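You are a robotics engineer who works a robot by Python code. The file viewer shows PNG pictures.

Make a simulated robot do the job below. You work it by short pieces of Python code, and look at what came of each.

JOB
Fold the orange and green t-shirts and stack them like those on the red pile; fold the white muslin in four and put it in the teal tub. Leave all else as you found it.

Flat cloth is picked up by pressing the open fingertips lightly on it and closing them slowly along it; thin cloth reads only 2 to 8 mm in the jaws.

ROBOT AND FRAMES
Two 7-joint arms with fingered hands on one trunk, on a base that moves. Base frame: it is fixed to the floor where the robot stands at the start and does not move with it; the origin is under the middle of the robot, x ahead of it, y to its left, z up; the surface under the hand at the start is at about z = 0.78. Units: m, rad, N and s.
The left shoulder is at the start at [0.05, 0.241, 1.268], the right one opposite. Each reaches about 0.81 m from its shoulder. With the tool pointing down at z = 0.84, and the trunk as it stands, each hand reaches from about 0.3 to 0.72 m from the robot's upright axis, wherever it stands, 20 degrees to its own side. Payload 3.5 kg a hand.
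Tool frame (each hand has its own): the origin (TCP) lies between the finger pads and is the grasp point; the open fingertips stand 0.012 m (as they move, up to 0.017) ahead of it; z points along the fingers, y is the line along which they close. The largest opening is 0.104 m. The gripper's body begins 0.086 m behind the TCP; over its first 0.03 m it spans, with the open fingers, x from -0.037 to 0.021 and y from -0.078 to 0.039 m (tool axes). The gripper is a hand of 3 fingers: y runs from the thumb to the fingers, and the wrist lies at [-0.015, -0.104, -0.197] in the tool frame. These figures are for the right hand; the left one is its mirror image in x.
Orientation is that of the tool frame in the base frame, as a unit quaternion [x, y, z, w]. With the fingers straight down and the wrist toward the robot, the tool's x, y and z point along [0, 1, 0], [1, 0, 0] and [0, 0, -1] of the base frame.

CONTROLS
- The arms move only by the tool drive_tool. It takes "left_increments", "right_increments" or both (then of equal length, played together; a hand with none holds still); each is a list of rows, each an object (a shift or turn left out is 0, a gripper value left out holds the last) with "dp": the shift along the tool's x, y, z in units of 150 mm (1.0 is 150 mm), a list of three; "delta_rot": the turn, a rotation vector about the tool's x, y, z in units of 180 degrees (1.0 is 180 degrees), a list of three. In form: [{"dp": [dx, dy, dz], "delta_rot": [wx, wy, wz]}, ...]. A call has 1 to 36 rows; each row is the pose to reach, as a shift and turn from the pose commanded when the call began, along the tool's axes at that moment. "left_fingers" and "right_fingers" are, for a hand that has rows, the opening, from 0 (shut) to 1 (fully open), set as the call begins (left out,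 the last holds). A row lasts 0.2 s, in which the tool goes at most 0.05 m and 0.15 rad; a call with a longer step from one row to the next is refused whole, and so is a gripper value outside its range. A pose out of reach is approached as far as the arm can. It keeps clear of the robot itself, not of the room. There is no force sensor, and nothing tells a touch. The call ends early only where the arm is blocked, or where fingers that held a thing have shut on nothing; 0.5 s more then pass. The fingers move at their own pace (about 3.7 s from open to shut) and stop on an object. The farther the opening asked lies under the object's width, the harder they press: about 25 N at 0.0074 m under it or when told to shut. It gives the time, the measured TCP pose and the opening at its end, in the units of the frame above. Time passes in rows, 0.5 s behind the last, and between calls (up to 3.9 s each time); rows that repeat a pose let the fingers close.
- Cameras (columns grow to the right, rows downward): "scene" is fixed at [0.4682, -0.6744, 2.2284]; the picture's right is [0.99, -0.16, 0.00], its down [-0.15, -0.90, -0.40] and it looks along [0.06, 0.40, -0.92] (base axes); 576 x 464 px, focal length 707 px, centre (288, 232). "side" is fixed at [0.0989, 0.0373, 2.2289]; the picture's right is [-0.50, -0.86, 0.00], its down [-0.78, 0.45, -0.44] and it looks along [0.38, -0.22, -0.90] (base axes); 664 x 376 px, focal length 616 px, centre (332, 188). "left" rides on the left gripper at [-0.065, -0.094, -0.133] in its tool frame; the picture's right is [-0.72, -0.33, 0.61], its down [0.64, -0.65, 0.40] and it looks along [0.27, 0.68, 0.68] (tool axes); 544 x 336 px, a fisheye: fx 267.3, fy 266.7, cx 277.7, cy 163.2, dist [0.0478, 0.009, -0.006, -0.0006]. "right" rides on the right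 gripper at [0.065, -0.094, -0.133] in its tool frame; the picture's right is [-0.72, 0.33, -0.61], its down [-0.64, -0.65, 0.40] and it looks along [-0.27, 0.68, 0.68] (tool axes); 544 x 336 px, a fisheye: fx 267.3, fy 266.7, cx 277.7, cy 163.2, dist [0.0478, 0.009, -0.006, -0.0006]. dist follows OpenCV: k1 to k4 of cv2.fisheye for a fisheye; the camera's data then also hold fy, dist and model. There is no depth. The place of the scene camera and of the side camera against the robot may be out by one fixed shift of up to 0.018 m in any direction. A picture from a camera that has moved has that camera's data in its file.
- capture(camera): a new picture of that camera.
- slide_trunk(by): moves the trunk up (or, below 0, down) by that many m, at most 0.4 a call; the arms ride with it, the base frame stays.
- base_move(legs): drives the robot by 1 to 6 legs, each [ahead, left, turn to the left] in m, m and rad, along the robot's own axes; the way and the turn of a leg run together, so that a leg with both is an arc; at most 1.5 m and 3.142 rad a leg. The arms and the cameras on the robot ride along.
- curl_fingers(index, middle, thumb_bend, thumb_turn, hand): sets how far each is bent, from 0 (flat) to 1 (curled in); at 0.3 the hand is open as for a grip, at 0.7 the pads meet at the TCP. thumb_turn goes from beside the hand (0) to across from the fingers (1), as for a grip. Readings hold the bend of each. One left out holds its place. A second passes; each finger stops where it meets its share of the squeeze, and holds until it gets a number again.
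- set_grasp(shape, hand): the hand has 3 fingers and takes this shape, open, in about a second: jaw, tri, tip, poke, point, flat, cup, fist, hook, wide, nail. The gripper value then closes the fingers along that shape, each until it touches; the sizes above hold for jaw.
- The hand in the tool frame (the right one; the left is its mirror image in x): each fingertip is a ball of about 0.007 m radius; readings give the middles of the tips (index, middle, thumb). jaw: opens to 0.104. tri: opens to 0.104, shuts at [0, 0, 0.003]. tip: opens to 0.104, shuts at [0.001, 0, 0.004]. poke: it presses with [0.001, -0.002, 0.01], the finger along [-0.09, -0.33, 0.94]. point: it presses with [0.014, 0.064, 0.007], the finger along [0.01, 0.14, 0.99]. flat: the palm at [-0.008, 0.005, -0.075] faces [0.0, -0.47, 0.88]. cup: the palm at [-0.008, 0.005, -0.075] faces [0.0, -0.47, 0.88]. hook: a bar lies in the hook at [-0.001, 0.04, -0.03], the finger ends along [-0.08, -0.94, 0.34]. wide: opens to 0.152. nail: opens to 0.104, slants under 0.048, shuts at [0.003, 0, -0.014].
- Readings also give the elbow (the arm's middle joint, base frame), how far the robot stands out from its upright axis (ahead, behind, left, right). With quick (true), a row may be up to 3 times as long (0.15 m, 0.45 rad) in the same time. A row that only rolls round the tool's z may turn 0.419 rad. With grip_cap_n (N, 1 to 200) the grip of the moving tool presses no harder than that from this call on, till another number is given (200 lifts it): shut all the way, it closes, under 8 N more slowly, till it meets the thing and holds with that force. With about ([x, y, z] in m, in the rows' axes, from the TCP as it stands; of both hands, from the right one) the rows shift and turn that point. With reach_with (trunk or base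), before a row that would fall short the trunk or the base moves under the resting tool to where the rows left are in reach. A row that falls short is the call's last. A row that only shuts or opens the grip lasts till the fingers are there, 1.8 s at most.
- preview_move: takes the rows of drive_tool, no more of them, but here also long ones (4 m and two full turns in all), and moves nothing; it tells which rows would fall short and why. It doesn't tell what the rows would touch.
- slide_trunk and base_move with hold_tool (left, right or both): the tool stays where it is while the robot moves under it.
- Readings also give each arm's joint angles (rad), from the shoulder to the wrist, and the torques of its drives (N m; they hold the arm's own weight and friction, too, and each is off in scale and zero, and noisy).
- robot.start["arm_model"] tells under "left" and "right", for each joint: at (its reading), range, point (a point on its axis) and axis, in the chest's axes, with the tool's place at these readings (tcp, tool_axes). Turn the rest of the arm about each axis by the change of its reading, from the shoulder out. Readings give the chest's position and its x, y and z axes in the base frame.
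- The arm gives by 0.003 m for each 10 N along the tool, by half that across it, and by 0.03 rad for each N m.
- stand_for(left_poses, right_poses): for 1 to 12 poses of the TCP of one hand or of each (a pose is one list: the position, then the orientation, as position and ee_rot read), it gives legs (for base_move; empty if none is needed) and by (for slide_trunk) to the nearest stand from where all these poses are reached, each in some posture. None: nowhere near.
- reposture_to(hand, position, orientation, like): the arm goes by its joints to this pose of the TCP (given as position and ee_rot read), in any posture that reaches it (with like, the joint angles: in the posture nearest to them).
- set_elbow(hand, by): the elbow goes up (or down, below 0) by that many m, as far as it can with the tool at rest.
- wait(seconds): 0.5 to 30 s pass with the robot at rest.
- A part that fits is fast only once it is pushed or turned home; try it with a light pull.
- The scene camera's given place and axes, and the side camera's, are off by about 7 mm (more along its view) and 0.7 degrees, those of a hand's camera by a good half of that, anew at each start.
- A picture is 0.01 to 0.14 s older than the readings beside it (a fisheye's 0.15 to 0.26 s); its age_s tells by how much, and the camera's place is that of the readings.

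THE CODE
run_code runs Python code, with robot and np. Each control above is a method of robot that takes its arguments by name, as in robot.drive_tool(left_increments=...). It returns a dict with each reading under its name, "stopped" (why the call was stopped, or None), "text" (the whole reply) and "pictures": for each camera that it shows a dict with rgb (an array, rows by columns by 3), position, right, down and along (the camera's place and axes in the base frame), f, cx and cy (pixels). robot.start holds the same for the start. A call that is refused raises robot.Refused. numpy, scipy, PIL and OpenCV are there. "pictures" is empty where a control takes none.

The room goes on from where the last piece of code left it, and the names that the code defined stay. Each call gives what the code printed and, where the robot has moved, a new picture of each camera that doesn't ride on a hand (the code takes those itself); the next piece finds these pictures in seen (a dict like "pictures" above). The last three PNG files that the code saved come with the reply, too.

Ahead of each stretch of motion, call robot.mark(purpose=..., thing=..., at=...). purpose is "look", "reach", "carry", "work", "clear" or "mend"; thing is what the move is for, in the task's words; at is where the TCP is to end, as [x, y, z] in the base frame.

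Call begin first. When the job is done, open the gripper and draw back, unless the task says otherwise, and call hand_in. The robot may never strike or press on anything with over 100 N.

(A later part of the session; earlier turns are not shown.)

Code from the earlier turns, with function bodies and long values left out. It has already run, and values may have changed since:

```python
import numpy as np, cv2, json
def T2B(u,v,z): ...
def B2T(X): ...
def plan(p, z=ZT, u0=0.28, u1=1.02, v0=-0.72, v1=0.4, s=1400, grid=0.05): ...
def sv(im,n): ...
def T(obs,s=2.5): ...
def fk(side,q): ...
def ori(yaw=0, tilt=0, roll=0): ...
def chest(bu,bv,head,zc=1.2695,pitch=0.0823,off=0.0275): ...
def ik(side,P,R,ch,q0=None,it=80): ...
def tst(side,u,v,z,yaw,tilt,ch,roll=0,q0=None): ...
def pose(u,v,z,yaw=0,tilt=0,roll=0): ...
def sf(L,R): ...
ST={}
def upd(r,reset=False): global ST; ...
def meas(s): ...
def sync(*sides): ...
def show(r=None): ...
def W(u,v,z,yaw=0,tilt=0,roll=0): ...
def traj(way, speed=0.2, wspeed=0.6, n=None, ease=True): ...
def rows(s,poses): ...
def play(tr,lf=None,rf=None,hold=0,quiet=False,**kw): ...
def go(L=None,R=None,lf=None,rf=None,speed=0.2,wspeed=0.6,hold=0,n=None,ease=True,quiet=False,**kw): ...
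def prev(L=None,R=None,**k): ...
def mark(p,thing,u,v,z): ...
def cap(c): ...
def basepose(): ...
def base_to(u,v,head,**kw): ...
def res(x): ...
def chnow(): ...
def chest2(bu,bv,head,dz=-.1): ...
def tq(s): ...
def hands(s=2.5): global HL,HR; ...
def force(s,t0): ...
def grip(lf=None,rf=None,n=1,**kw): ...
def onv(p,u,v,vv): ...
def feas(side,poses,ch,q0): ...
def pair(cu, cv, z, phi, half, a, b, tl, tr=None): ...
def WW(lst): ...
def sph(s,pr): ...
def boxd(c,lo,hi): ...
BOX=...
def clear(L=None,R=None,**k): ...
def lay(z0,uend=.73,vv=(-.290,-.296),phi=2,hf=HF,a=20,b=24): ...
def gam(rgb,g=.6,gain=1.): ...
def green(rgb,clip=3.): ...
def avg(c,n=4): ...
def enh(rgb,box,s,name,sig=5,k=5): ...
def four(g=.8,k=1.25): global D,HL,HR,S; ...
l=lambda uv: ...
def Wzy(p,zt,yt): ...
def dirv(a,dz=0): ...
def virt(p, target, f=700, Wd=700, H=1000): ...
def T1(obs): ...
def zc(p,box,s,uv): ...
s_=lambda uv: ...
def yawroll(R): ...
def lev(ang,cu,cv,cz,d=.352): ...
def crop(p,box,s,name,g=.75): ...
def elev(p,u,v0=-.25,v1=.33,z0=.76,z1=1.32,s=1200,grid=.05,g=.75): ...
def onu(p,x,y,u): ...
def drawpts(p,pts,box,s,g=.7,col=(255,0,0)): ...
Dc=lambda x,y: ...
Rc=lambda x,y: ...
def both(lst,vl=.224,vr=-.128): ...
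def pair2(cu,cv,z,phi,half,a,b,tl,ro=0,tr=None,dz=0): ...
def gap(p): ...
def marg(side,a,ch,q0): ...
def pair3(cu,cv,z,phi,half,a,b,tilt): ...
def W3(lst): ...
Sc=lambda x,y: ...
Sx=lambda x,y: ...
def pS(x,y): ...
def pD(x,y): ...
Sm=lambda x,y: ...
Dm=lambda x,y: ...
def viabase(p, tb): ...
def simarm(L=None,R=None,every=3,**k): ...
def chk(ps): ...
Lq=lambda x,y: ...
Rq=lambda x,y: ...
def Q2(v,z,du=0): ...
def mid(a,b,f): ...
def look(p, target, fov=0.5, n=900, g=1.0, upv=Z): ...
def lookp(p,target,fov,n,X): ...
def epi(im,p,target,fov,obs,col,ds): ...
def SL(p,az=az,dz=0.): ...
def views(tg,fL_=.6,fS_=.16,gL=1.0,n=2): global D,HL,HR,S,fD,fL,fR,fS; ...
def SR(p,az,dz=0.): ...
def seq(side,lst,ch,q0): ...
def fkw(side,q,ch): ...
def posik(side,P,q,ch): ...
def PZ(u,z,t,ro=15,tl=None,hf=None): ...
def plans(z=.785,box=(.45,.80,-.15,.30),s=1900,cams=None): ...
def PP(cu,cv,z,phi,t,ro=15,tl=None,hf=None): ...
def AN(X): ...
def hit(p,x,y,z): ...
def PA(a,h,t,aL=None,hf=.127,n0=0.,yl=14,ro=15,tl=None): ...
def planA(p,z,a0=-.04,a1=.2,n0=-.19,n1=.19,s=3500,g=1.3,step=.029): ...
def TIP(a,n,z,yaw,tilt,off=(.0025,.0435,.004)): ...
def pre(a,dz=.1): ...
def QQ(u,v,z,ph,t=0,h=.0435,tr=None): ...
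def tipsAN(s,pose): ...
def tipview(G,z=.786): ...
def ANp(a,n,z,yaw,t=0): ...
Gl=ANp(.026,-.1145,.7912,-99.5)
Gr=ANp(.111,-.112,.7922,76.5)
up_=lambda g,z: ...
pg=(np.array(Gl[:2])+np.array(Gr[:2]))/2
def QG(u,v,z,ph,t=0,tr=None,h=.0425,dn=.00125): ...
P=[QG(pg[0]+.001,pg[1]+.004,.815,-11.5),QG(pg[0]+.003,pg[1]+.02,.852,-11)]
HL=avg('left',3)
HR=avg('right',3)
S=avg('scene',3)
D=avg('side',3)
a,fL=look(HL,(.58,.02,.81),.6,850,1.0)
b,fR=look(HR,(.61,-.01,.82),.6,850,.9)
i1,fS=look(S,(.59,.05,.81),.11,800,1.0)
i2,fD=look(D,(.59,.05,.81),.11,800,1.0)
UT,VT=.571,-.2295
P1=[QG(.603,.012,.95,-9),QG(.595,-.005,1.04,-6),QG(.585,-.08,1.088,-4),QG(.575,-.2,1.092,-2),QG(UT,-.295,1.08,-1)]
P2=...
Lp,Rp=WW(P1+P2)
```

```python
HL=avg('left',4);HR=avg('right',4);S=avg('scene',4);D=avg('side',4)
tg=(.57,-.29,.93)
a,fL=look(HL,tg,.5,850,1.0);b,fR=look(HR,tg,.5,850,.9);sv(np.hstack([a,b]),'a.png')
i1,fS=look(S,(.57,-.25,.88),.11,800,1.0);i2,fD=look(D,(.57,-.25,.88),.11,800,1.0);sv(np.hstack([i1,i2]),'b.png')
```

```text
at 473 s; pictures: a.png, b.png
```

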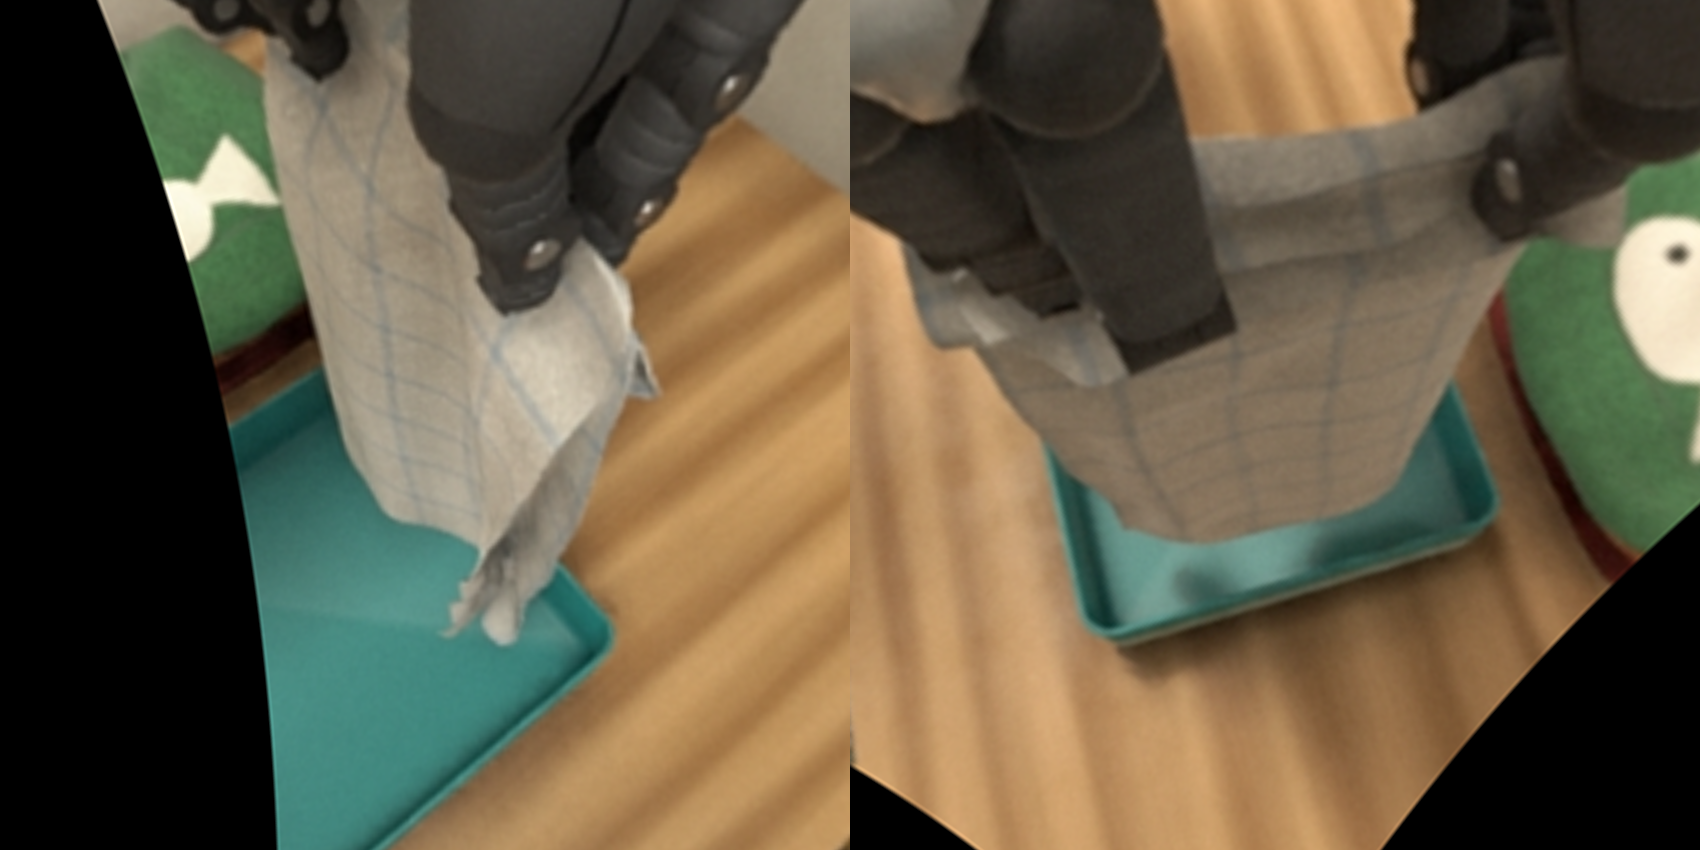

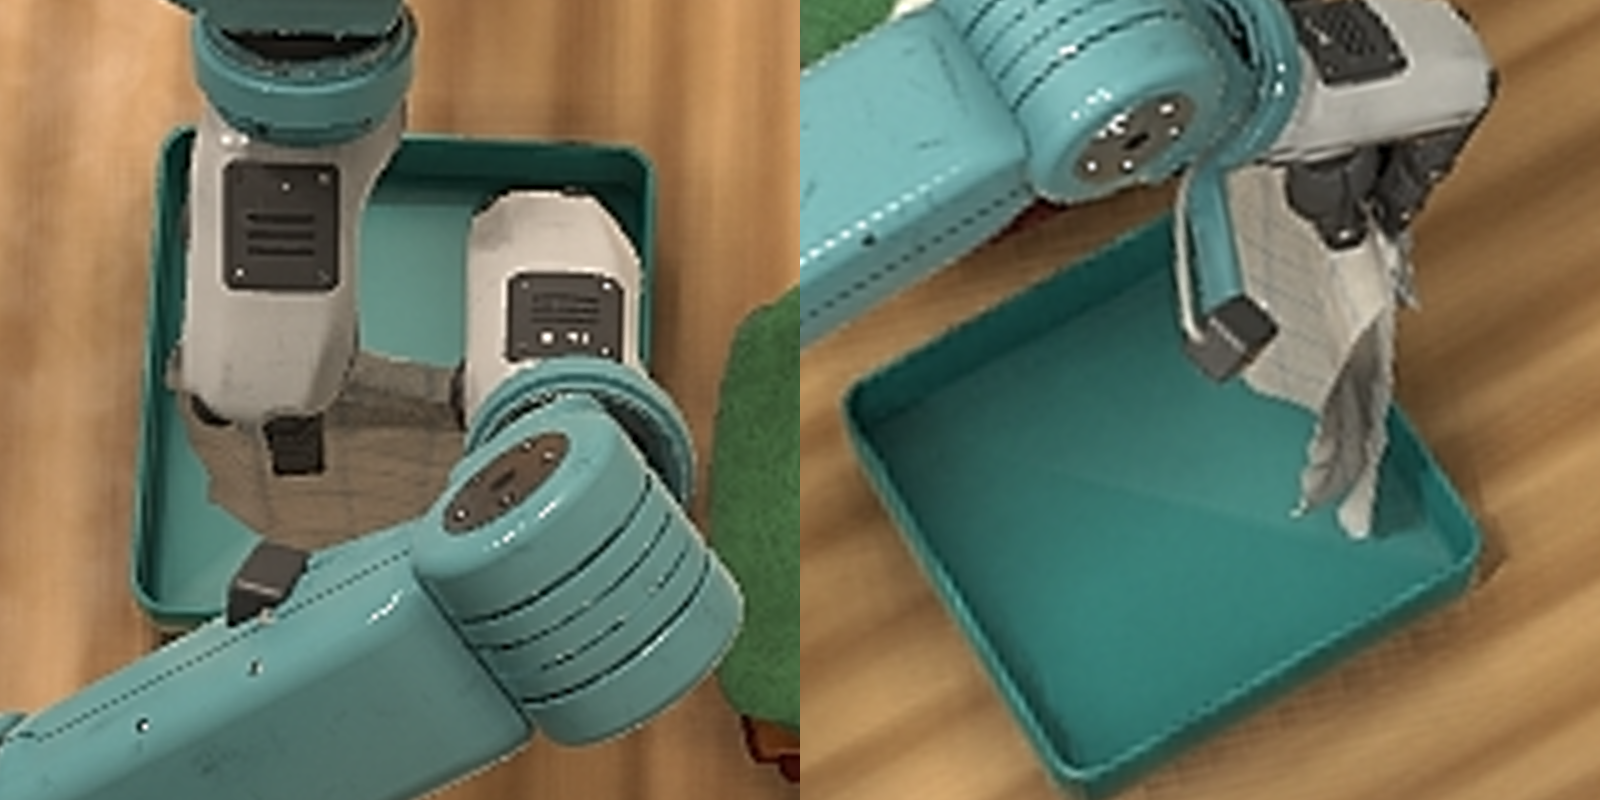

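```python
print(T1([fL(443,635),fD(493,517)]),T1([fL(505,645),fD(560,537)]),T1([fL(480,548),fD(510,412)]))
print(T1([fL(387,517),fR(535,495)]),T1([fR(277,530),fS(212,503)]),T1([fR(350,543),fS(268,540)]))
for z in(.85,.87):print(z,[hit(*fL(*xy),z).round(3).tolist() for xy in[(387,517),(430,527),(480,548)]],[hit(*fR(*xy),z).round(3).tolist() for xy in[(277,530),(350,543),(450,523),(535,495)]])
```

```text
(array([ 0.5181, -0.2601,  0.8486]), array([0.0019, 0.0019])) (array([ 0.5001, -0.2812,  0.8348]), array([0.0023, 0.0023])) (array([ 0.5115, -0.2628,  0.9718]), array([0.0007, 0.0007]))
(array([ 0.6233, -0.2907,  0.7447]), array([0.0142, 0.0142])) (array([ 0.4938, -0.2683,  0.7677]), array([0.0001, 0.0001])) (array([ 0.5299, -0.3281,  0.9689]), array([0.0055, 0.0055]))
0.85 [[0.575, -0.273, 0.85], [0.559, -0.285, 0.85], [0.538, -0.296, 0.85]] [[0.502, -0.29, 0.85], [0.531, -0.305, 0.85], [0.576, -0.31, 0.85], [0.615, -0.309, 0.85]]
0.87 [[0.569, -0.269, 0.87], [0.554, -0.28, 0.87], [0.533, -0.29, 0.87]] [[0.504, -0.296, 0.87], [0.532, -0.31, 0.87], [0.574, -0.314, 0.87], [0.611, -0.313, 0.87]]
at 473 s; pictures: none, as the robot has not moved
```

```python
ZF=.786
P=[QG(UT+.002,-.298,1.03,-1),QG(UT+.002,-.285,1.008,-1),QG(UT+.002,-.25,.985,-1),QG(UT+.002,-.195,.938,-1),QG(UT+.002,-.142,.878,-1)]
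mark('work','white muslin',UT,-.142,.878)
go(*WW(P),speed=.08,wspeed=.4)
HL=avg('left',4);HR=avg('right',4);S=avg('scene',4);D=avg('side',4)
def tubv(z=.788,name='a.png'):
    ims=[plan(p,z,.45,.69,-.35,-.11,s=3300,grid=.02) for p in(D,S,HL,HR)]
    sv(np.vstack([np.hstack(ims[:2]),np.hstack(ims[2:])]),name)
tubv()
```

```text
t 477.5 stopped None
  left T [ 0.5316 -0.1424  0.8779] d [ 1.1  0.1 -0.1] drot [-0.002  0.     0.001] open 0.0 elb [0.55 0.23 1.14] q [ 1.68  0.36 -1.82  1.86  1.31 -0.69  0.22]
  right T [ 0.6155 -0.1401  0.8767] d [-0.   1.4 -1.3] drot [ 0.002 -0.004 -0.002] open 0.0 elb [ 0.4  -0.4   1.02] q [ 1.15  0.37 -0.99  1.47  1.46 -1.37 -0.83]
at 478 s; pictures: scene, side, a.png
```

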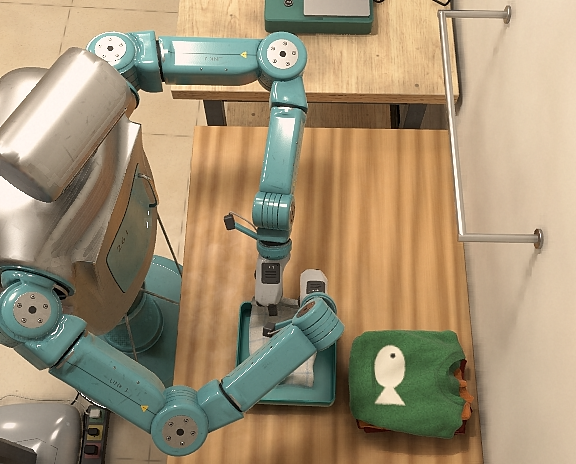

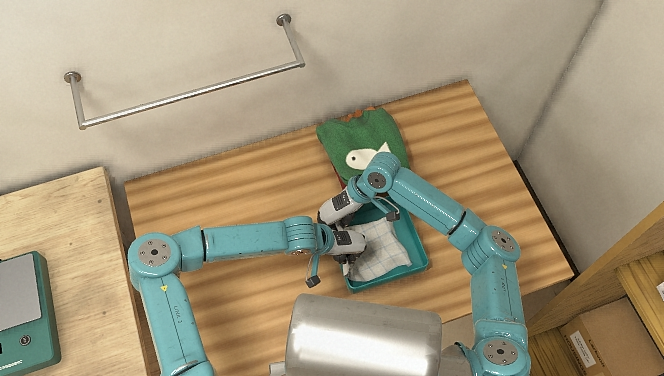

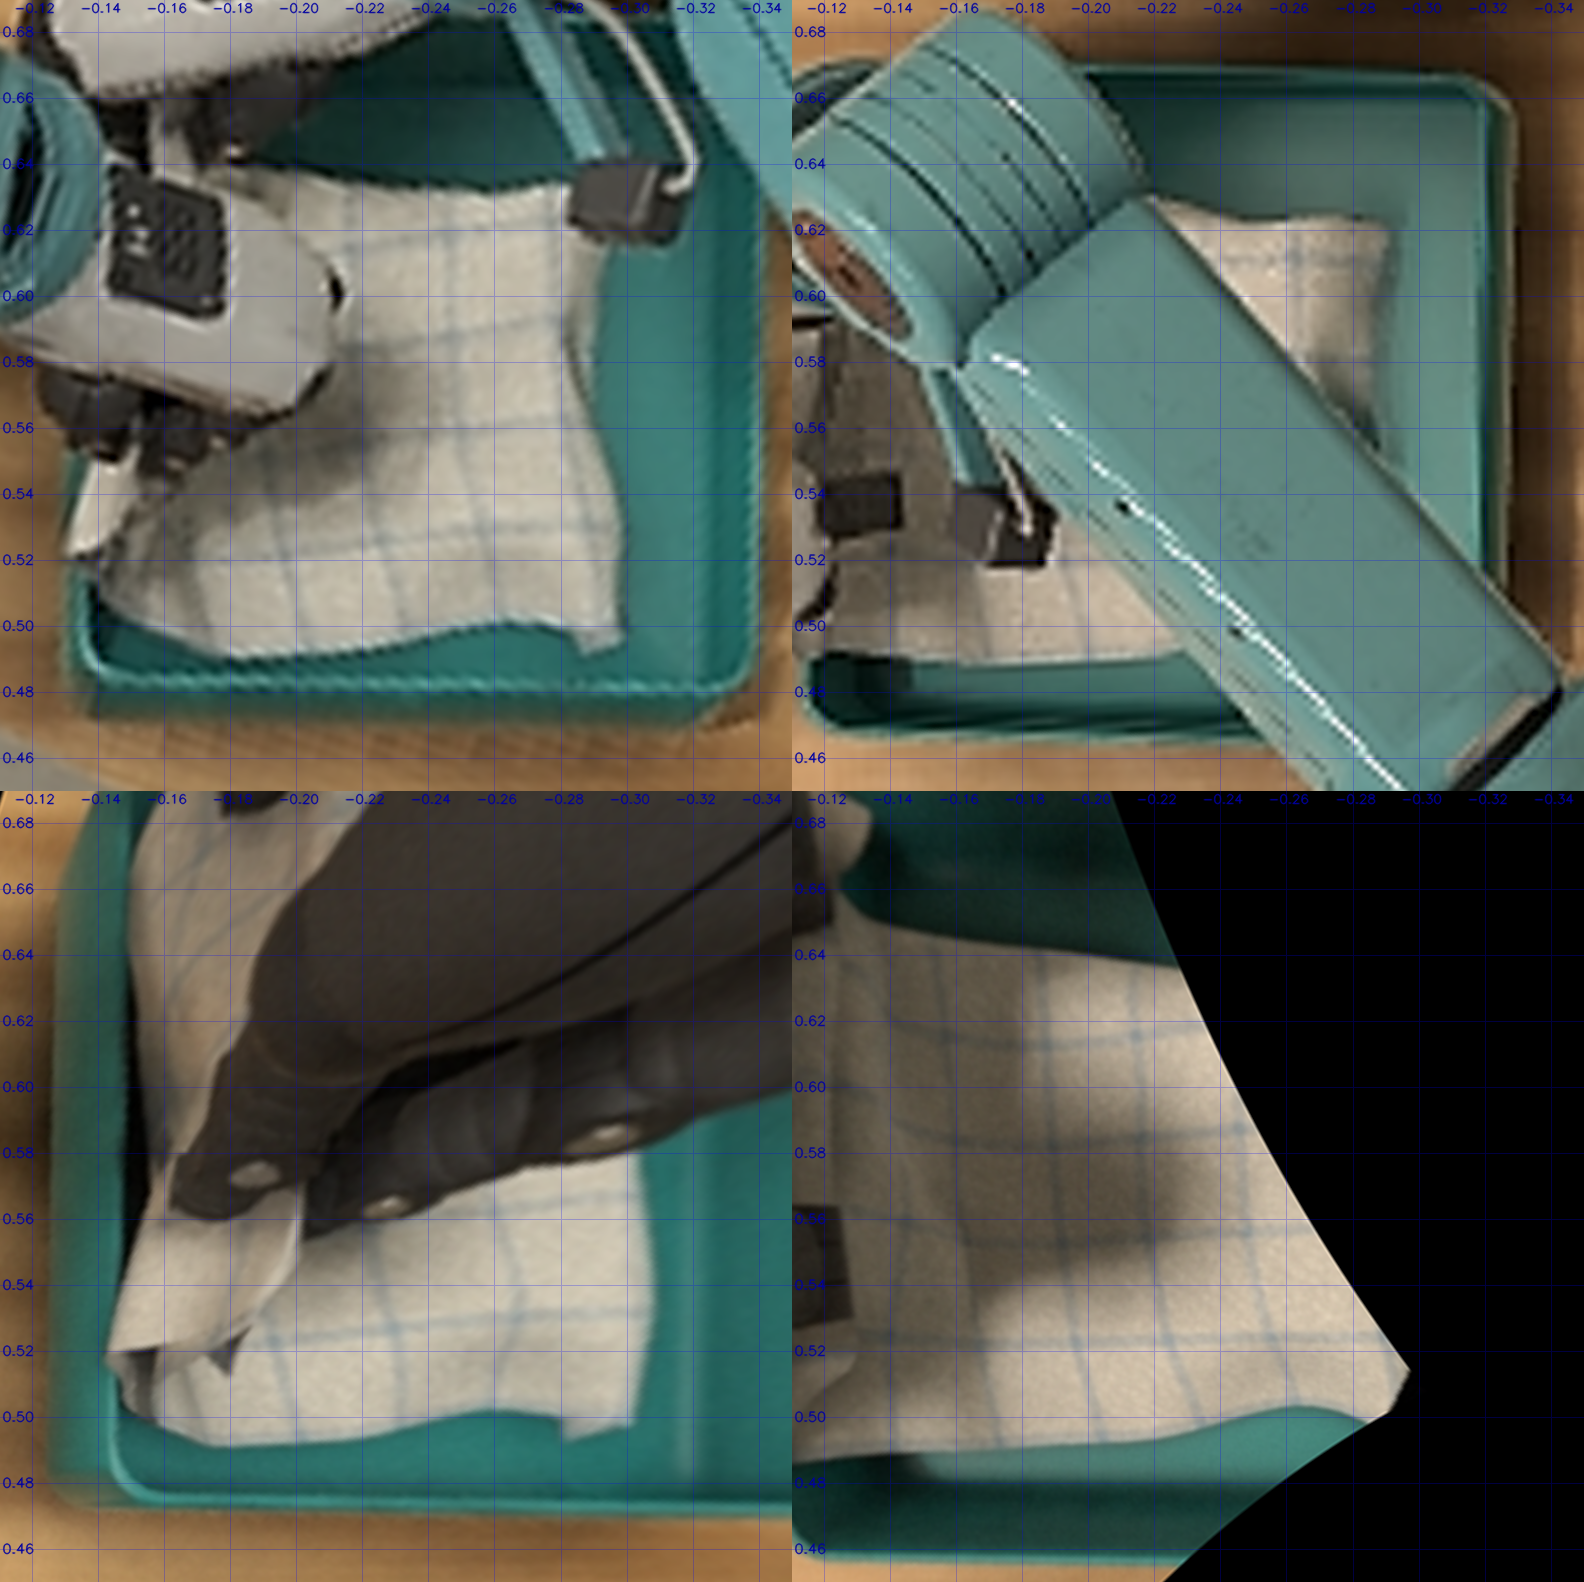

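```python
HL=avg('left',8);HR=avg('right',8);S=avg('scene',8);D=avg('side',8)
tg=(.56,-.26,.79)
a,fL=look(HL,tg,.3,800,1.0);b,fR=look(HR,(.56,-.22,.79),.5,800,.9);sv(np.hstack([a,b]),'a.png')
i1,fS=look(S,tg,.065,800,1.0);i2,fD=look(D,tg,.065,800,1.0);sv(np.hstack([i1,i2]),'b.png')
```

```text
at 478 s; pictures: a.png, b.png
```

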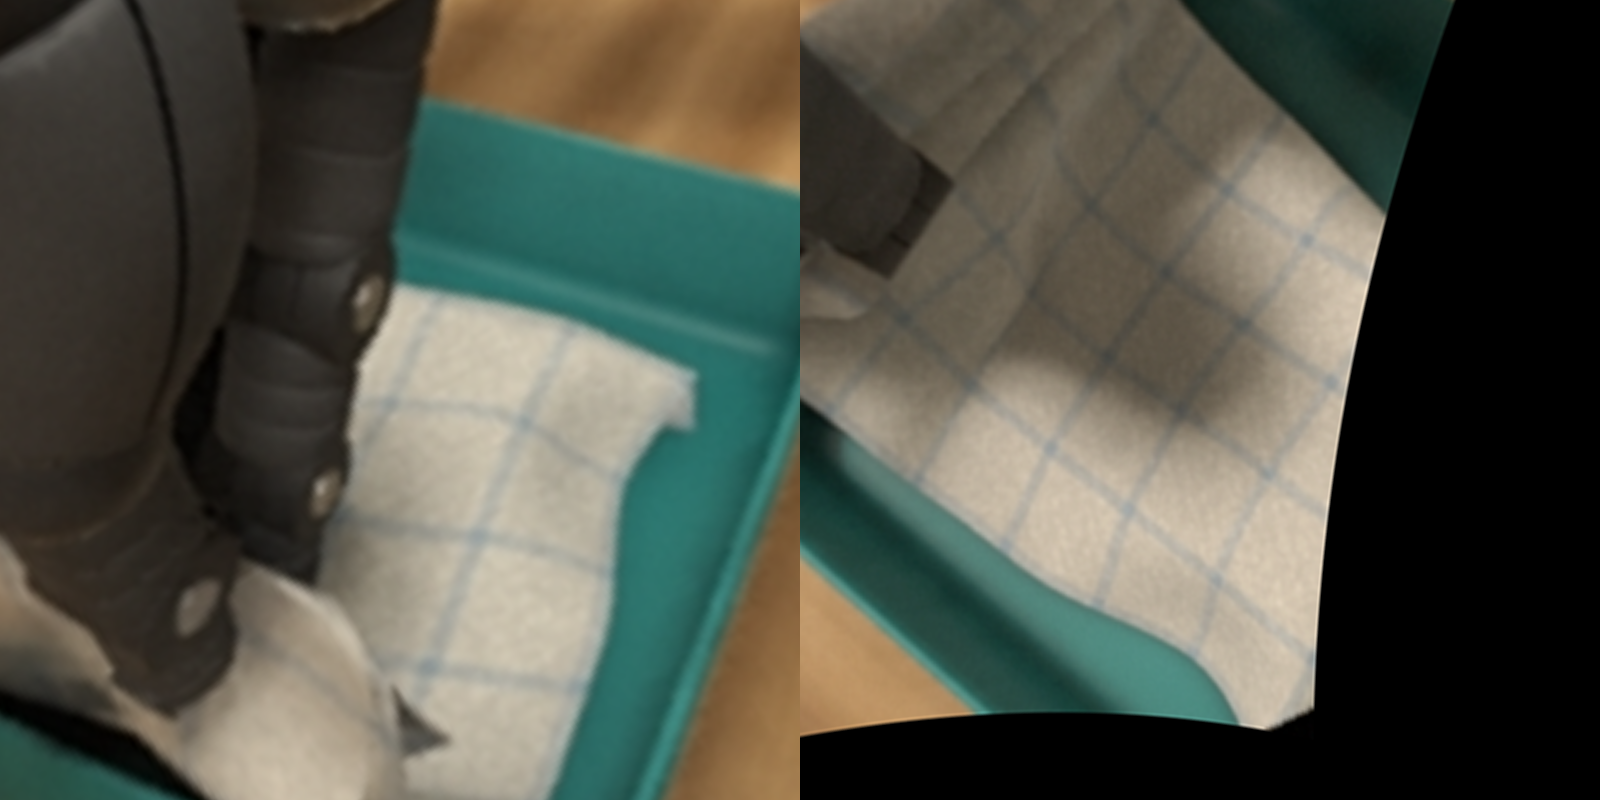

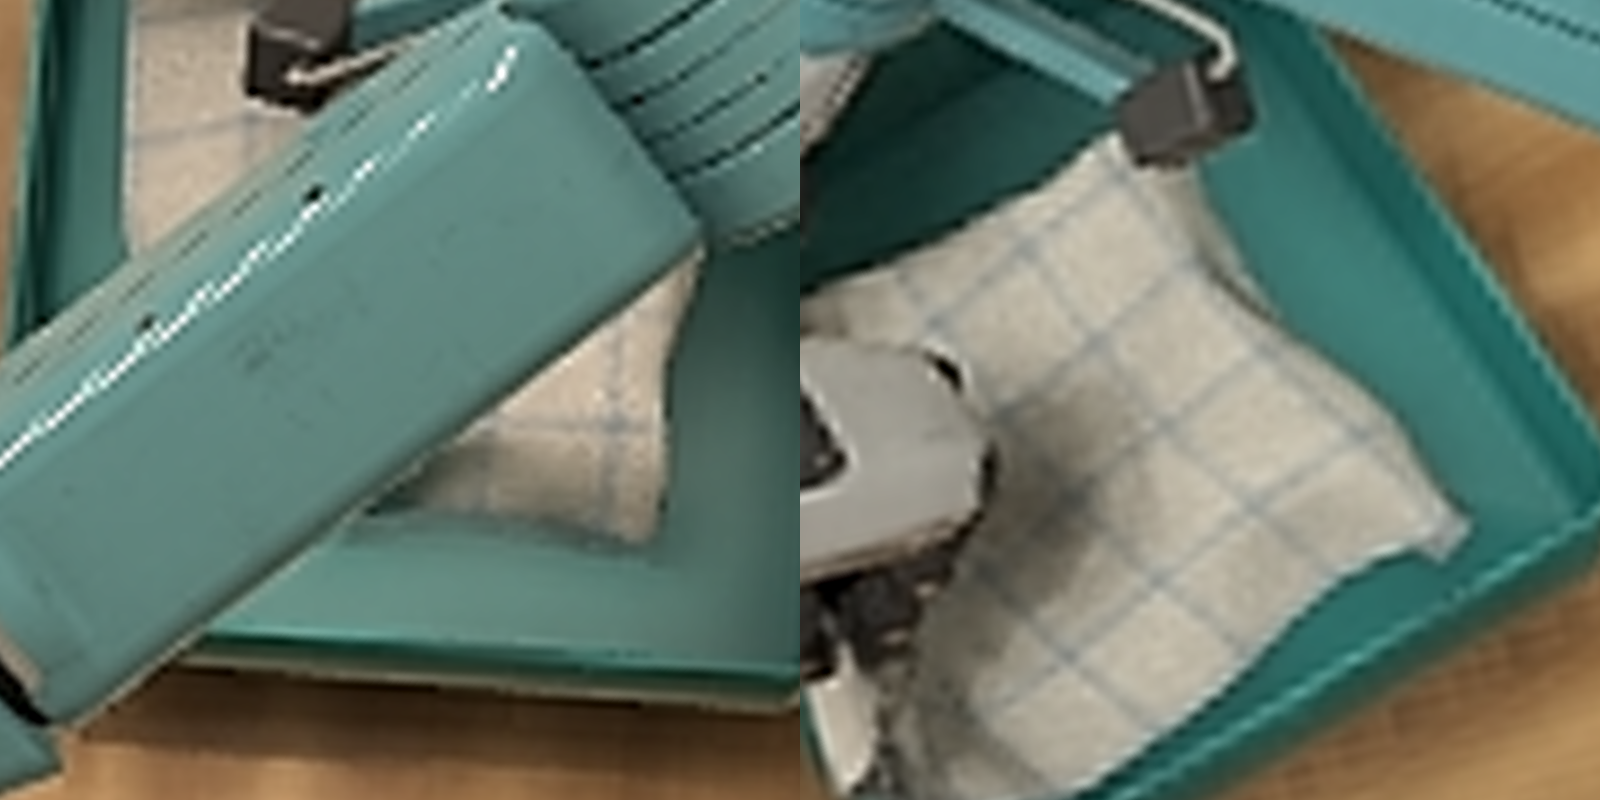

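```python
U2=.568
P=[QG(.572,-.144,.866,-1),QG(.57,-.171,.843,-1),QG(U2,-.203,.815,-1),QG(U2,-.217,.806,-1)]
BOX['tubR']=((.47,-.329,.78),(.67,-.325,.83));BOX['tubF']=((.665,-.329,.78),(.669,-.13,.83));BOX['tubN']=((.47,-.329,.78),(.474,-.13,.83))
clear(*WW(P))
mark('work','white muslin',U2,-.217,.80)
go(*WW(P),speed=.06,wspeed=.4)
HL=avg('left',4);HR=avg('right',4);S=avg('scene',4);D=avg('side',4)
tubv(.79)
a,fL=look(HL,(.55,-.22,.79),.6,800,1.0);b,fR=look(HR,(.58,-.24,.79),.6,800,.8);sv(np.hstack([a,b]),'b.png')
```

```text
4 {'hands': (0.019, 3), 'l tubL': (0.017, 1), 'l tubR': (0.052, 3), 'l tubN': (0.032, 3), 'r stack': (0.043, 3), 'r tubL': (0.011, 1), 'r tubR': (0.055, 3), 'r tubF': (0.033, 3)}
t 480.0 stopped None
  left T [ 0.5262 -0.2181  0.8065] d [ 0.7 -0.6  0.5] drot [-0.002  0.     0.001] open 0.0 elb [0.54 0.15 1.1 ] q [ 1.52  0.09 -1.86  1.52  1.24 -0.62  0.21]
  right T [ 0.6106 -0.2154  0.8047] d [ 0.1  1.1 -1.3] drot [-0.    -0.004 -0.   ] open 0.0 elb [ 0.36 -0.43  1.  ] q [ 1.03  0.5  -0.96  1.37  1.49 -1.32 -1.1 ]
at 480 s; pictures: scene, side, a.png, b.png
```

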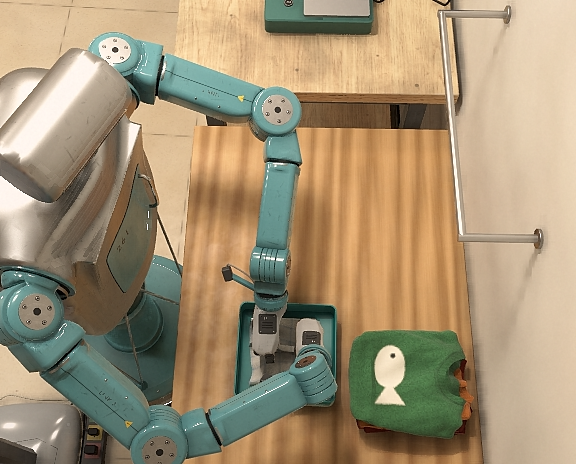

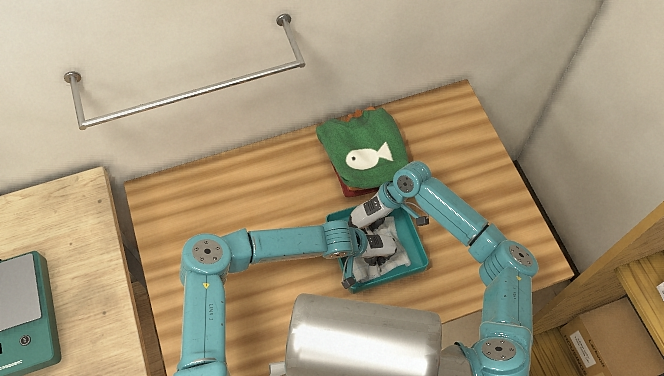

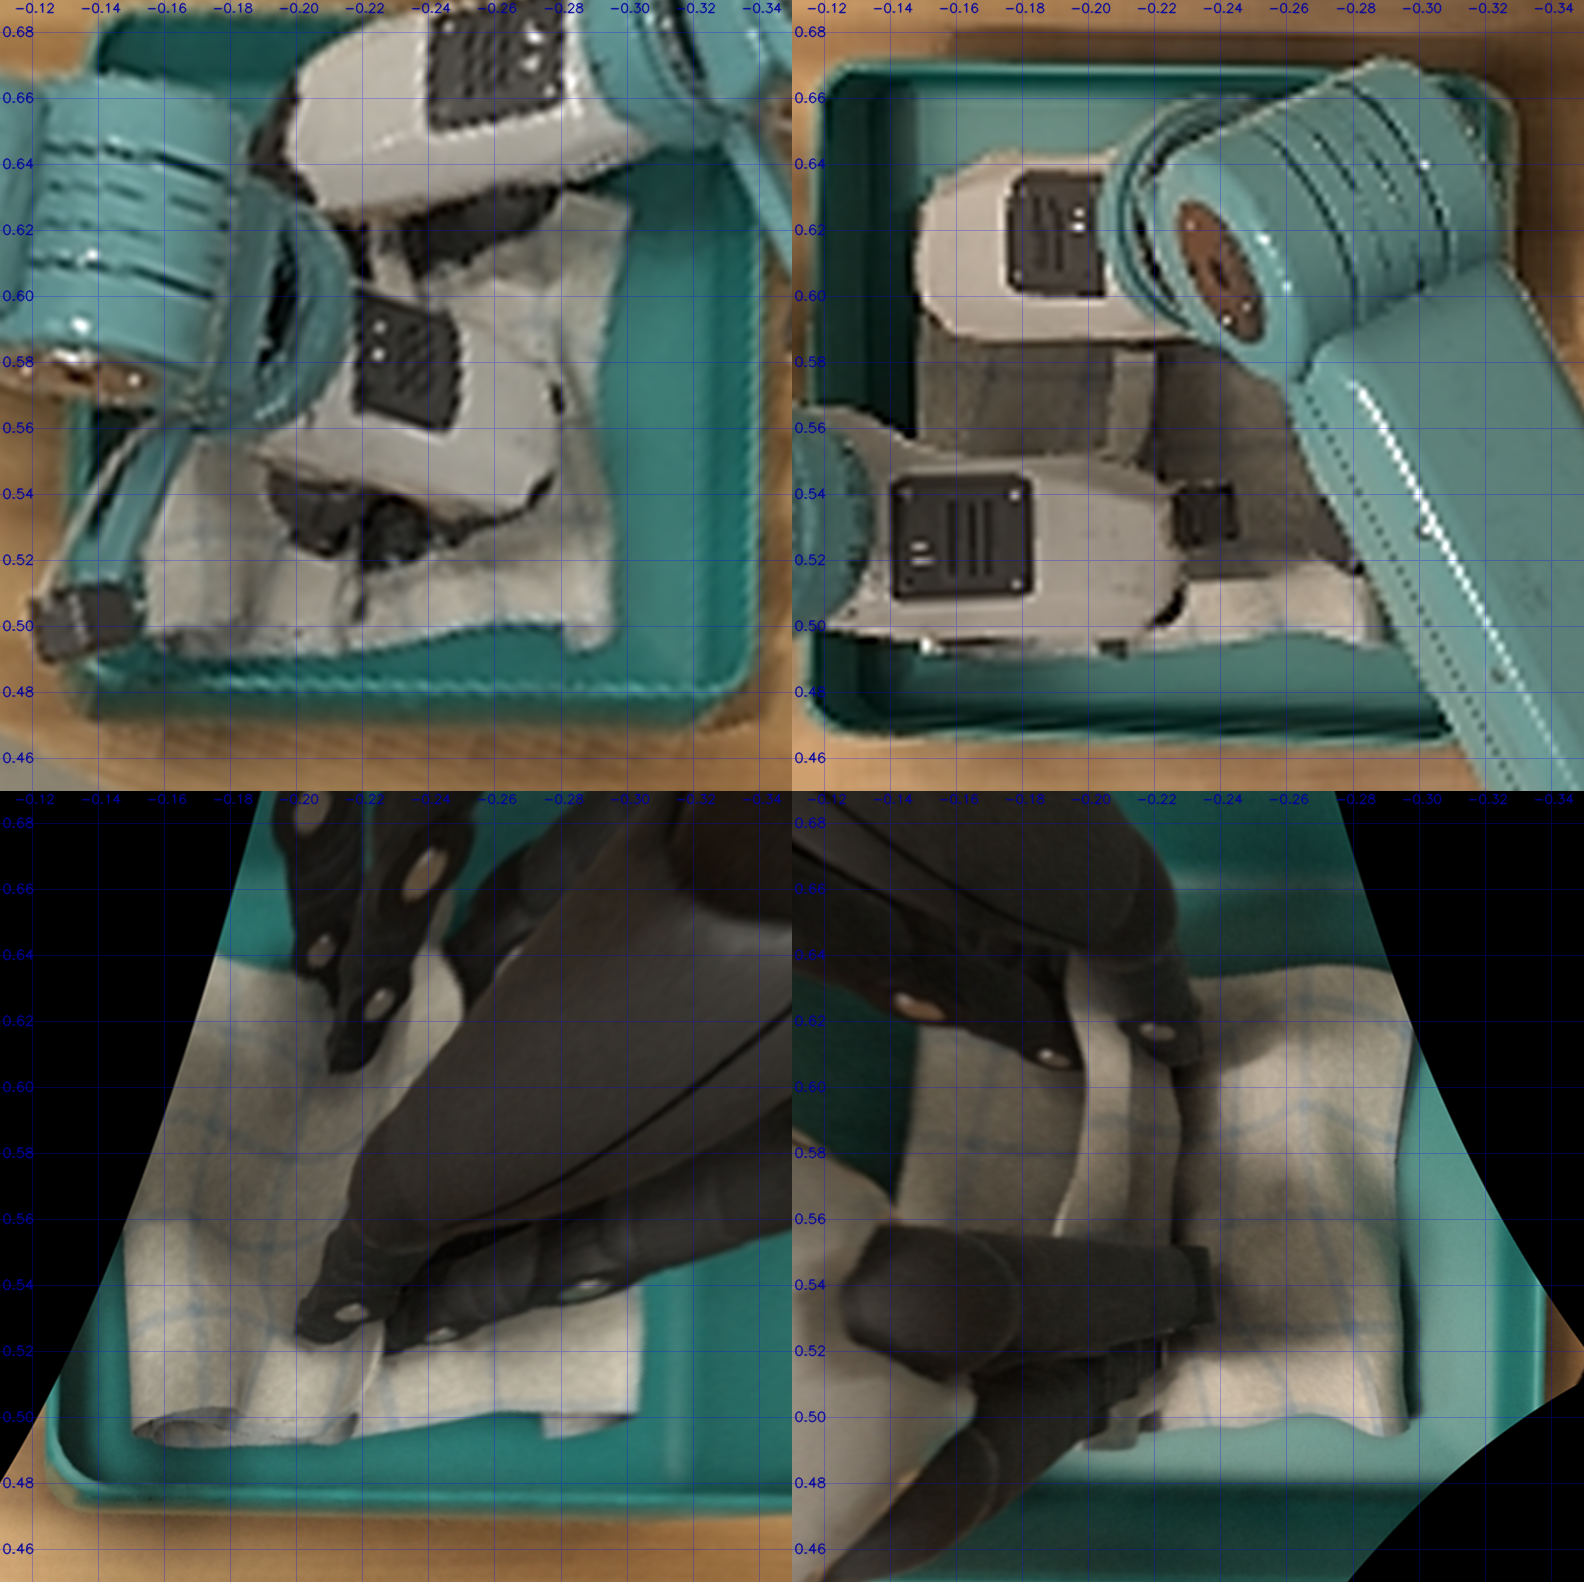

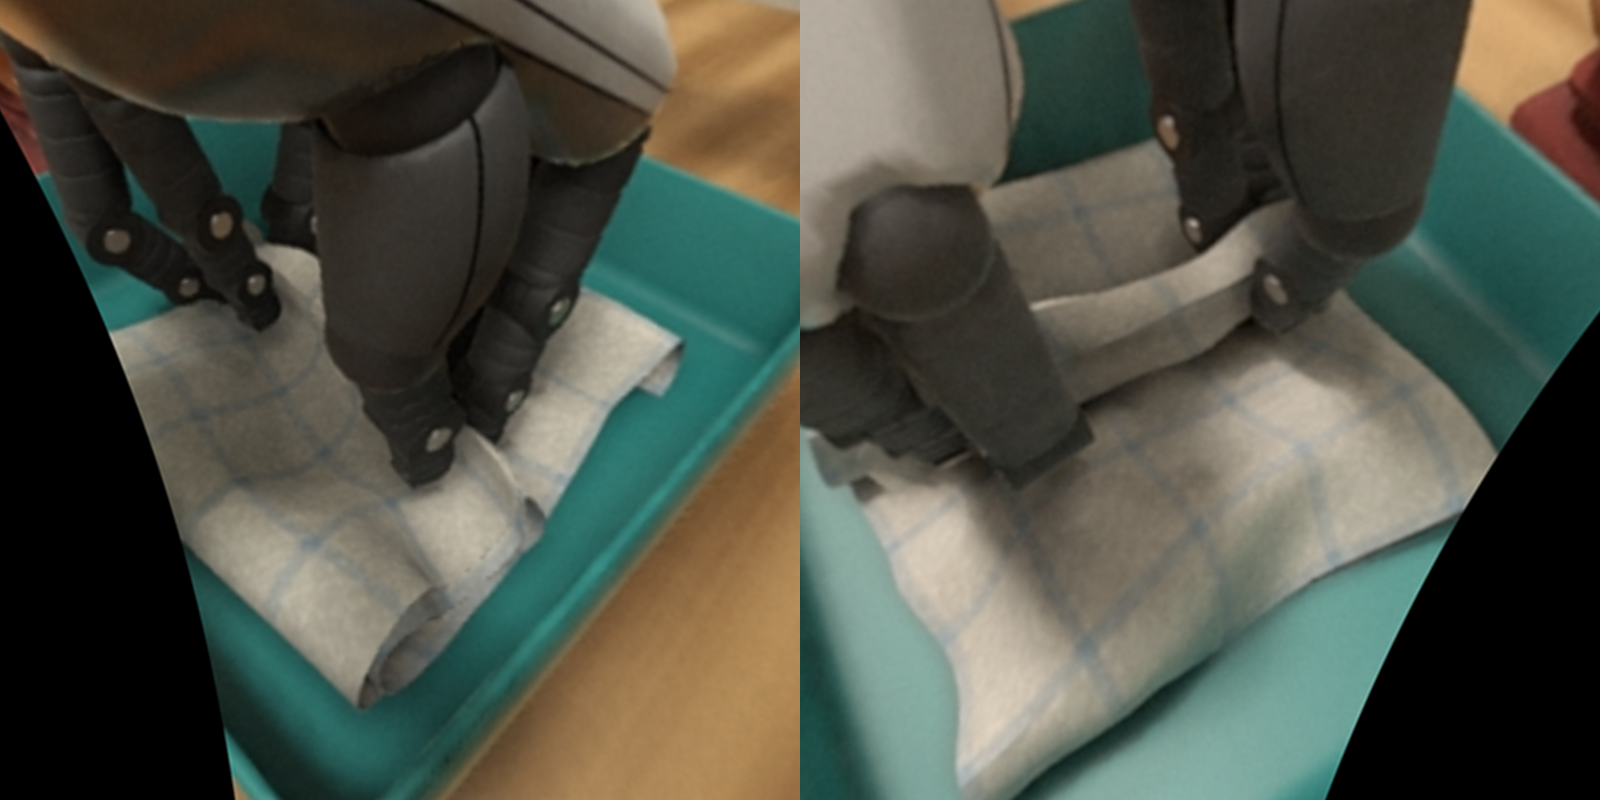

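```python
def QT(v,z,u=U2):
    l,r=QG(u,v,z,-1);return l,r[:2]+(z+.0012,)+r[3:]
go(*WW([QT(-.226,.805),QT(-.225,.8015),QT(-.2205,.7985)]),speed=.02,quiet=True)
show();HR1=avg('right',2);HL1=avg('left',2)
go(*WW([QT(-.2465,.7988)]),lf=.5,rf=.5,n=9,ease=False)
HL=avg('left',3);HR=avg('right',3)
a,fL=look(HL1,(.55,-.23,.79),.6,800,1.0);b,fR=look(HR1,(.58,-.24,.79),.6,800,.8);sv(np.hstack([a,b]),'a.png')
a,fL=look(HL,(.55,-.24,.79),.6,800,1.0);b,fR=look(HR,(.58,-.26,.79),.6,800,.8);sv(np.hstack([a,b]),'b.png')
```

```text
t 481.5 stopped None
  left T [ 0.5261 -0.2231  0.8009] d [ 0.6 -2.1  2.4] drot [-0.006  0.002  0.003] open 0.0 elb [0.54 0.15 1.09] q [ 1.5   0.07 -1.86  1.5   1.23 -0.61  0.2 ]
  right T [ 0.6105 -0.2188  0.799 ] d [ 0.   1.2 -0.7] drot [-0.001 -0.006 -0.   ] open 0.0 elb [ 0.36 -0.43  1.  ] q [ 1.02  0.5  -0.96  1.35  1.49 -1.31 -1.12]
t 483.7 stopped None
  left T [ 0.5267 -0.2476  0.799 ] d [ 1.1 -0.6  0.2] drot [-0.002  0.     0.001] open 0.0508 elb [0.53 0.12 1.09] q [ 1.49 -0.01 -1.85  1.39  1.28 -0.62  0.15]
  right T [ 0.6113 -0.2447  0.7992] d [ 0.8  1.3 -0.8] drot [-0.001 -0.006 -0.002] open 0.0515 elb [ 0.35 -0.44  1.  ] q [ 1.02  0.53 -0.93  1.33  1.52 -1.34 -1.18]
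at 484 s; pictures: scene, side, a.png, b.png
```

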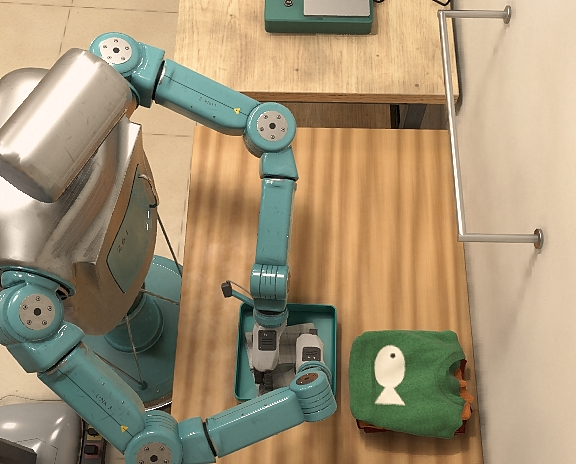

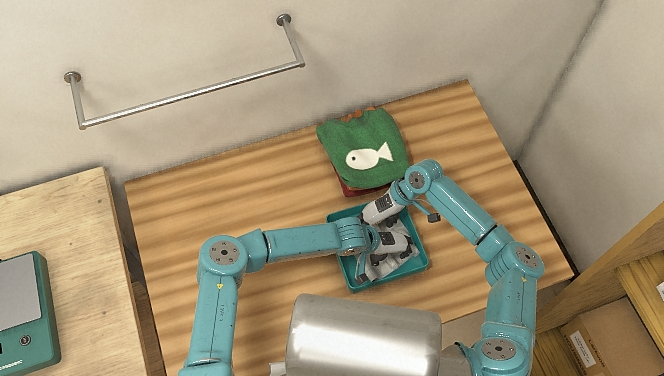

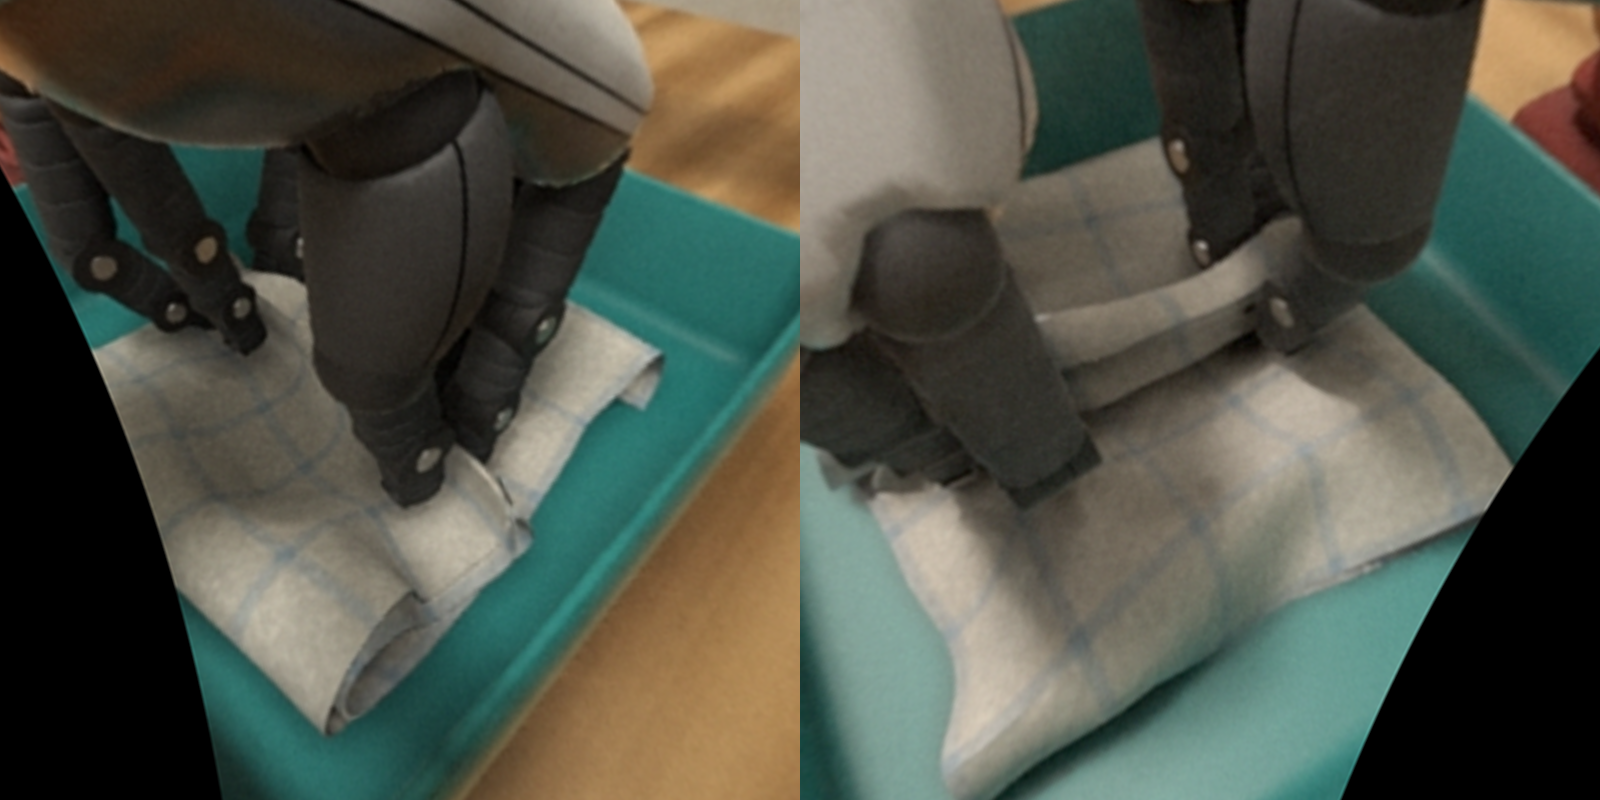

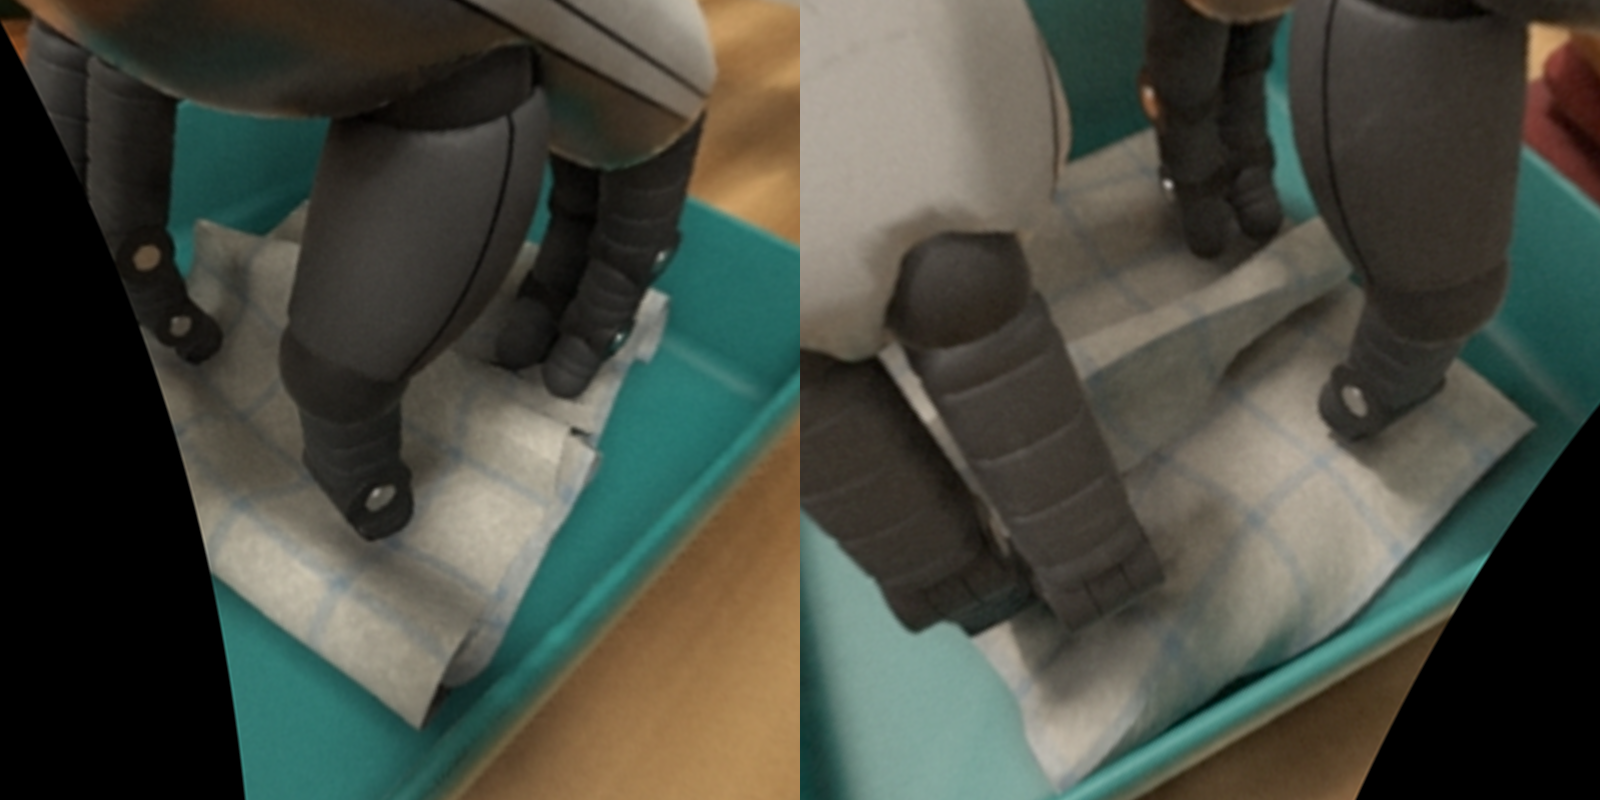

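```python
mark('clear','white muslin',U2,-.24,.90)
a=QT(-.2465,.83);b=QT(-.243,.865)
Lp=[W(*a[0]),W(*b[0]),W(.515,-.14,.90,-80,0)]
Rp=[W(*a[1]),W(*b[1]),W(.60,-.34,.90,70,0)]
clear(Lp,Rp);prev(Lp,Rp)
go(Lp,Rp,speed=[.06,.1,.15])
HL=avg('left',4);HR=avg('right',4);S=avg('scene',4);D=avg('side',4)
tubv(.795)
a,fL=look(HL,(.56,-.25,.79),.45,800,1.0);b,fR=look(HR,(.57,-.25,.79),.5,800,.9);sv(np.hstack([a,b]),'b.png')
```

```text
6 {'hands': (0.018, 1), 'l tubR': (0.028, 0), 'l tubN': (0.032, 0), 'r stack': (0.047, 0), 'r tubR': (0.036, 0), 'r tubF': (0.033, 0)}
6 rows: every row is in reach
left fingertips at the last pose, as now bent (base frame): [[0.476, -0.263, 0.896], [0.493, -0.262, 0.896], [0.483, -0.196, 0.897]]
right fingertips at the last pose, as now bent (base frame): [[0.541, -0.41, 0.895], [0.556, -0.418, 0.895], [0.513, -0.471, 0.896]]
t 486.2 stopped None
  left T [ 0.5161 -0.1398  0.9003] d [1.1 0.2 0.3] drot [-0.008  0.004 -0.   ] open 0.0508 elb [0.55 0.24 1.15] q [ 1.7   0.38 -1.78  2.01  1.1  -0.8   0.6 ]
  right T [ 0.6005 -0.339   0.8988] d [ 0.5  1.  -1.2] drot [ 0.     0.    -0.003] open 0.0515 elb [ 0.31 -0.5   1.04] q [ 1.06  0.82 -0.78  1.55  1.62 -1.39 -0.89]
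at 486 s; pictures: scene, side, a.png, b.png
```

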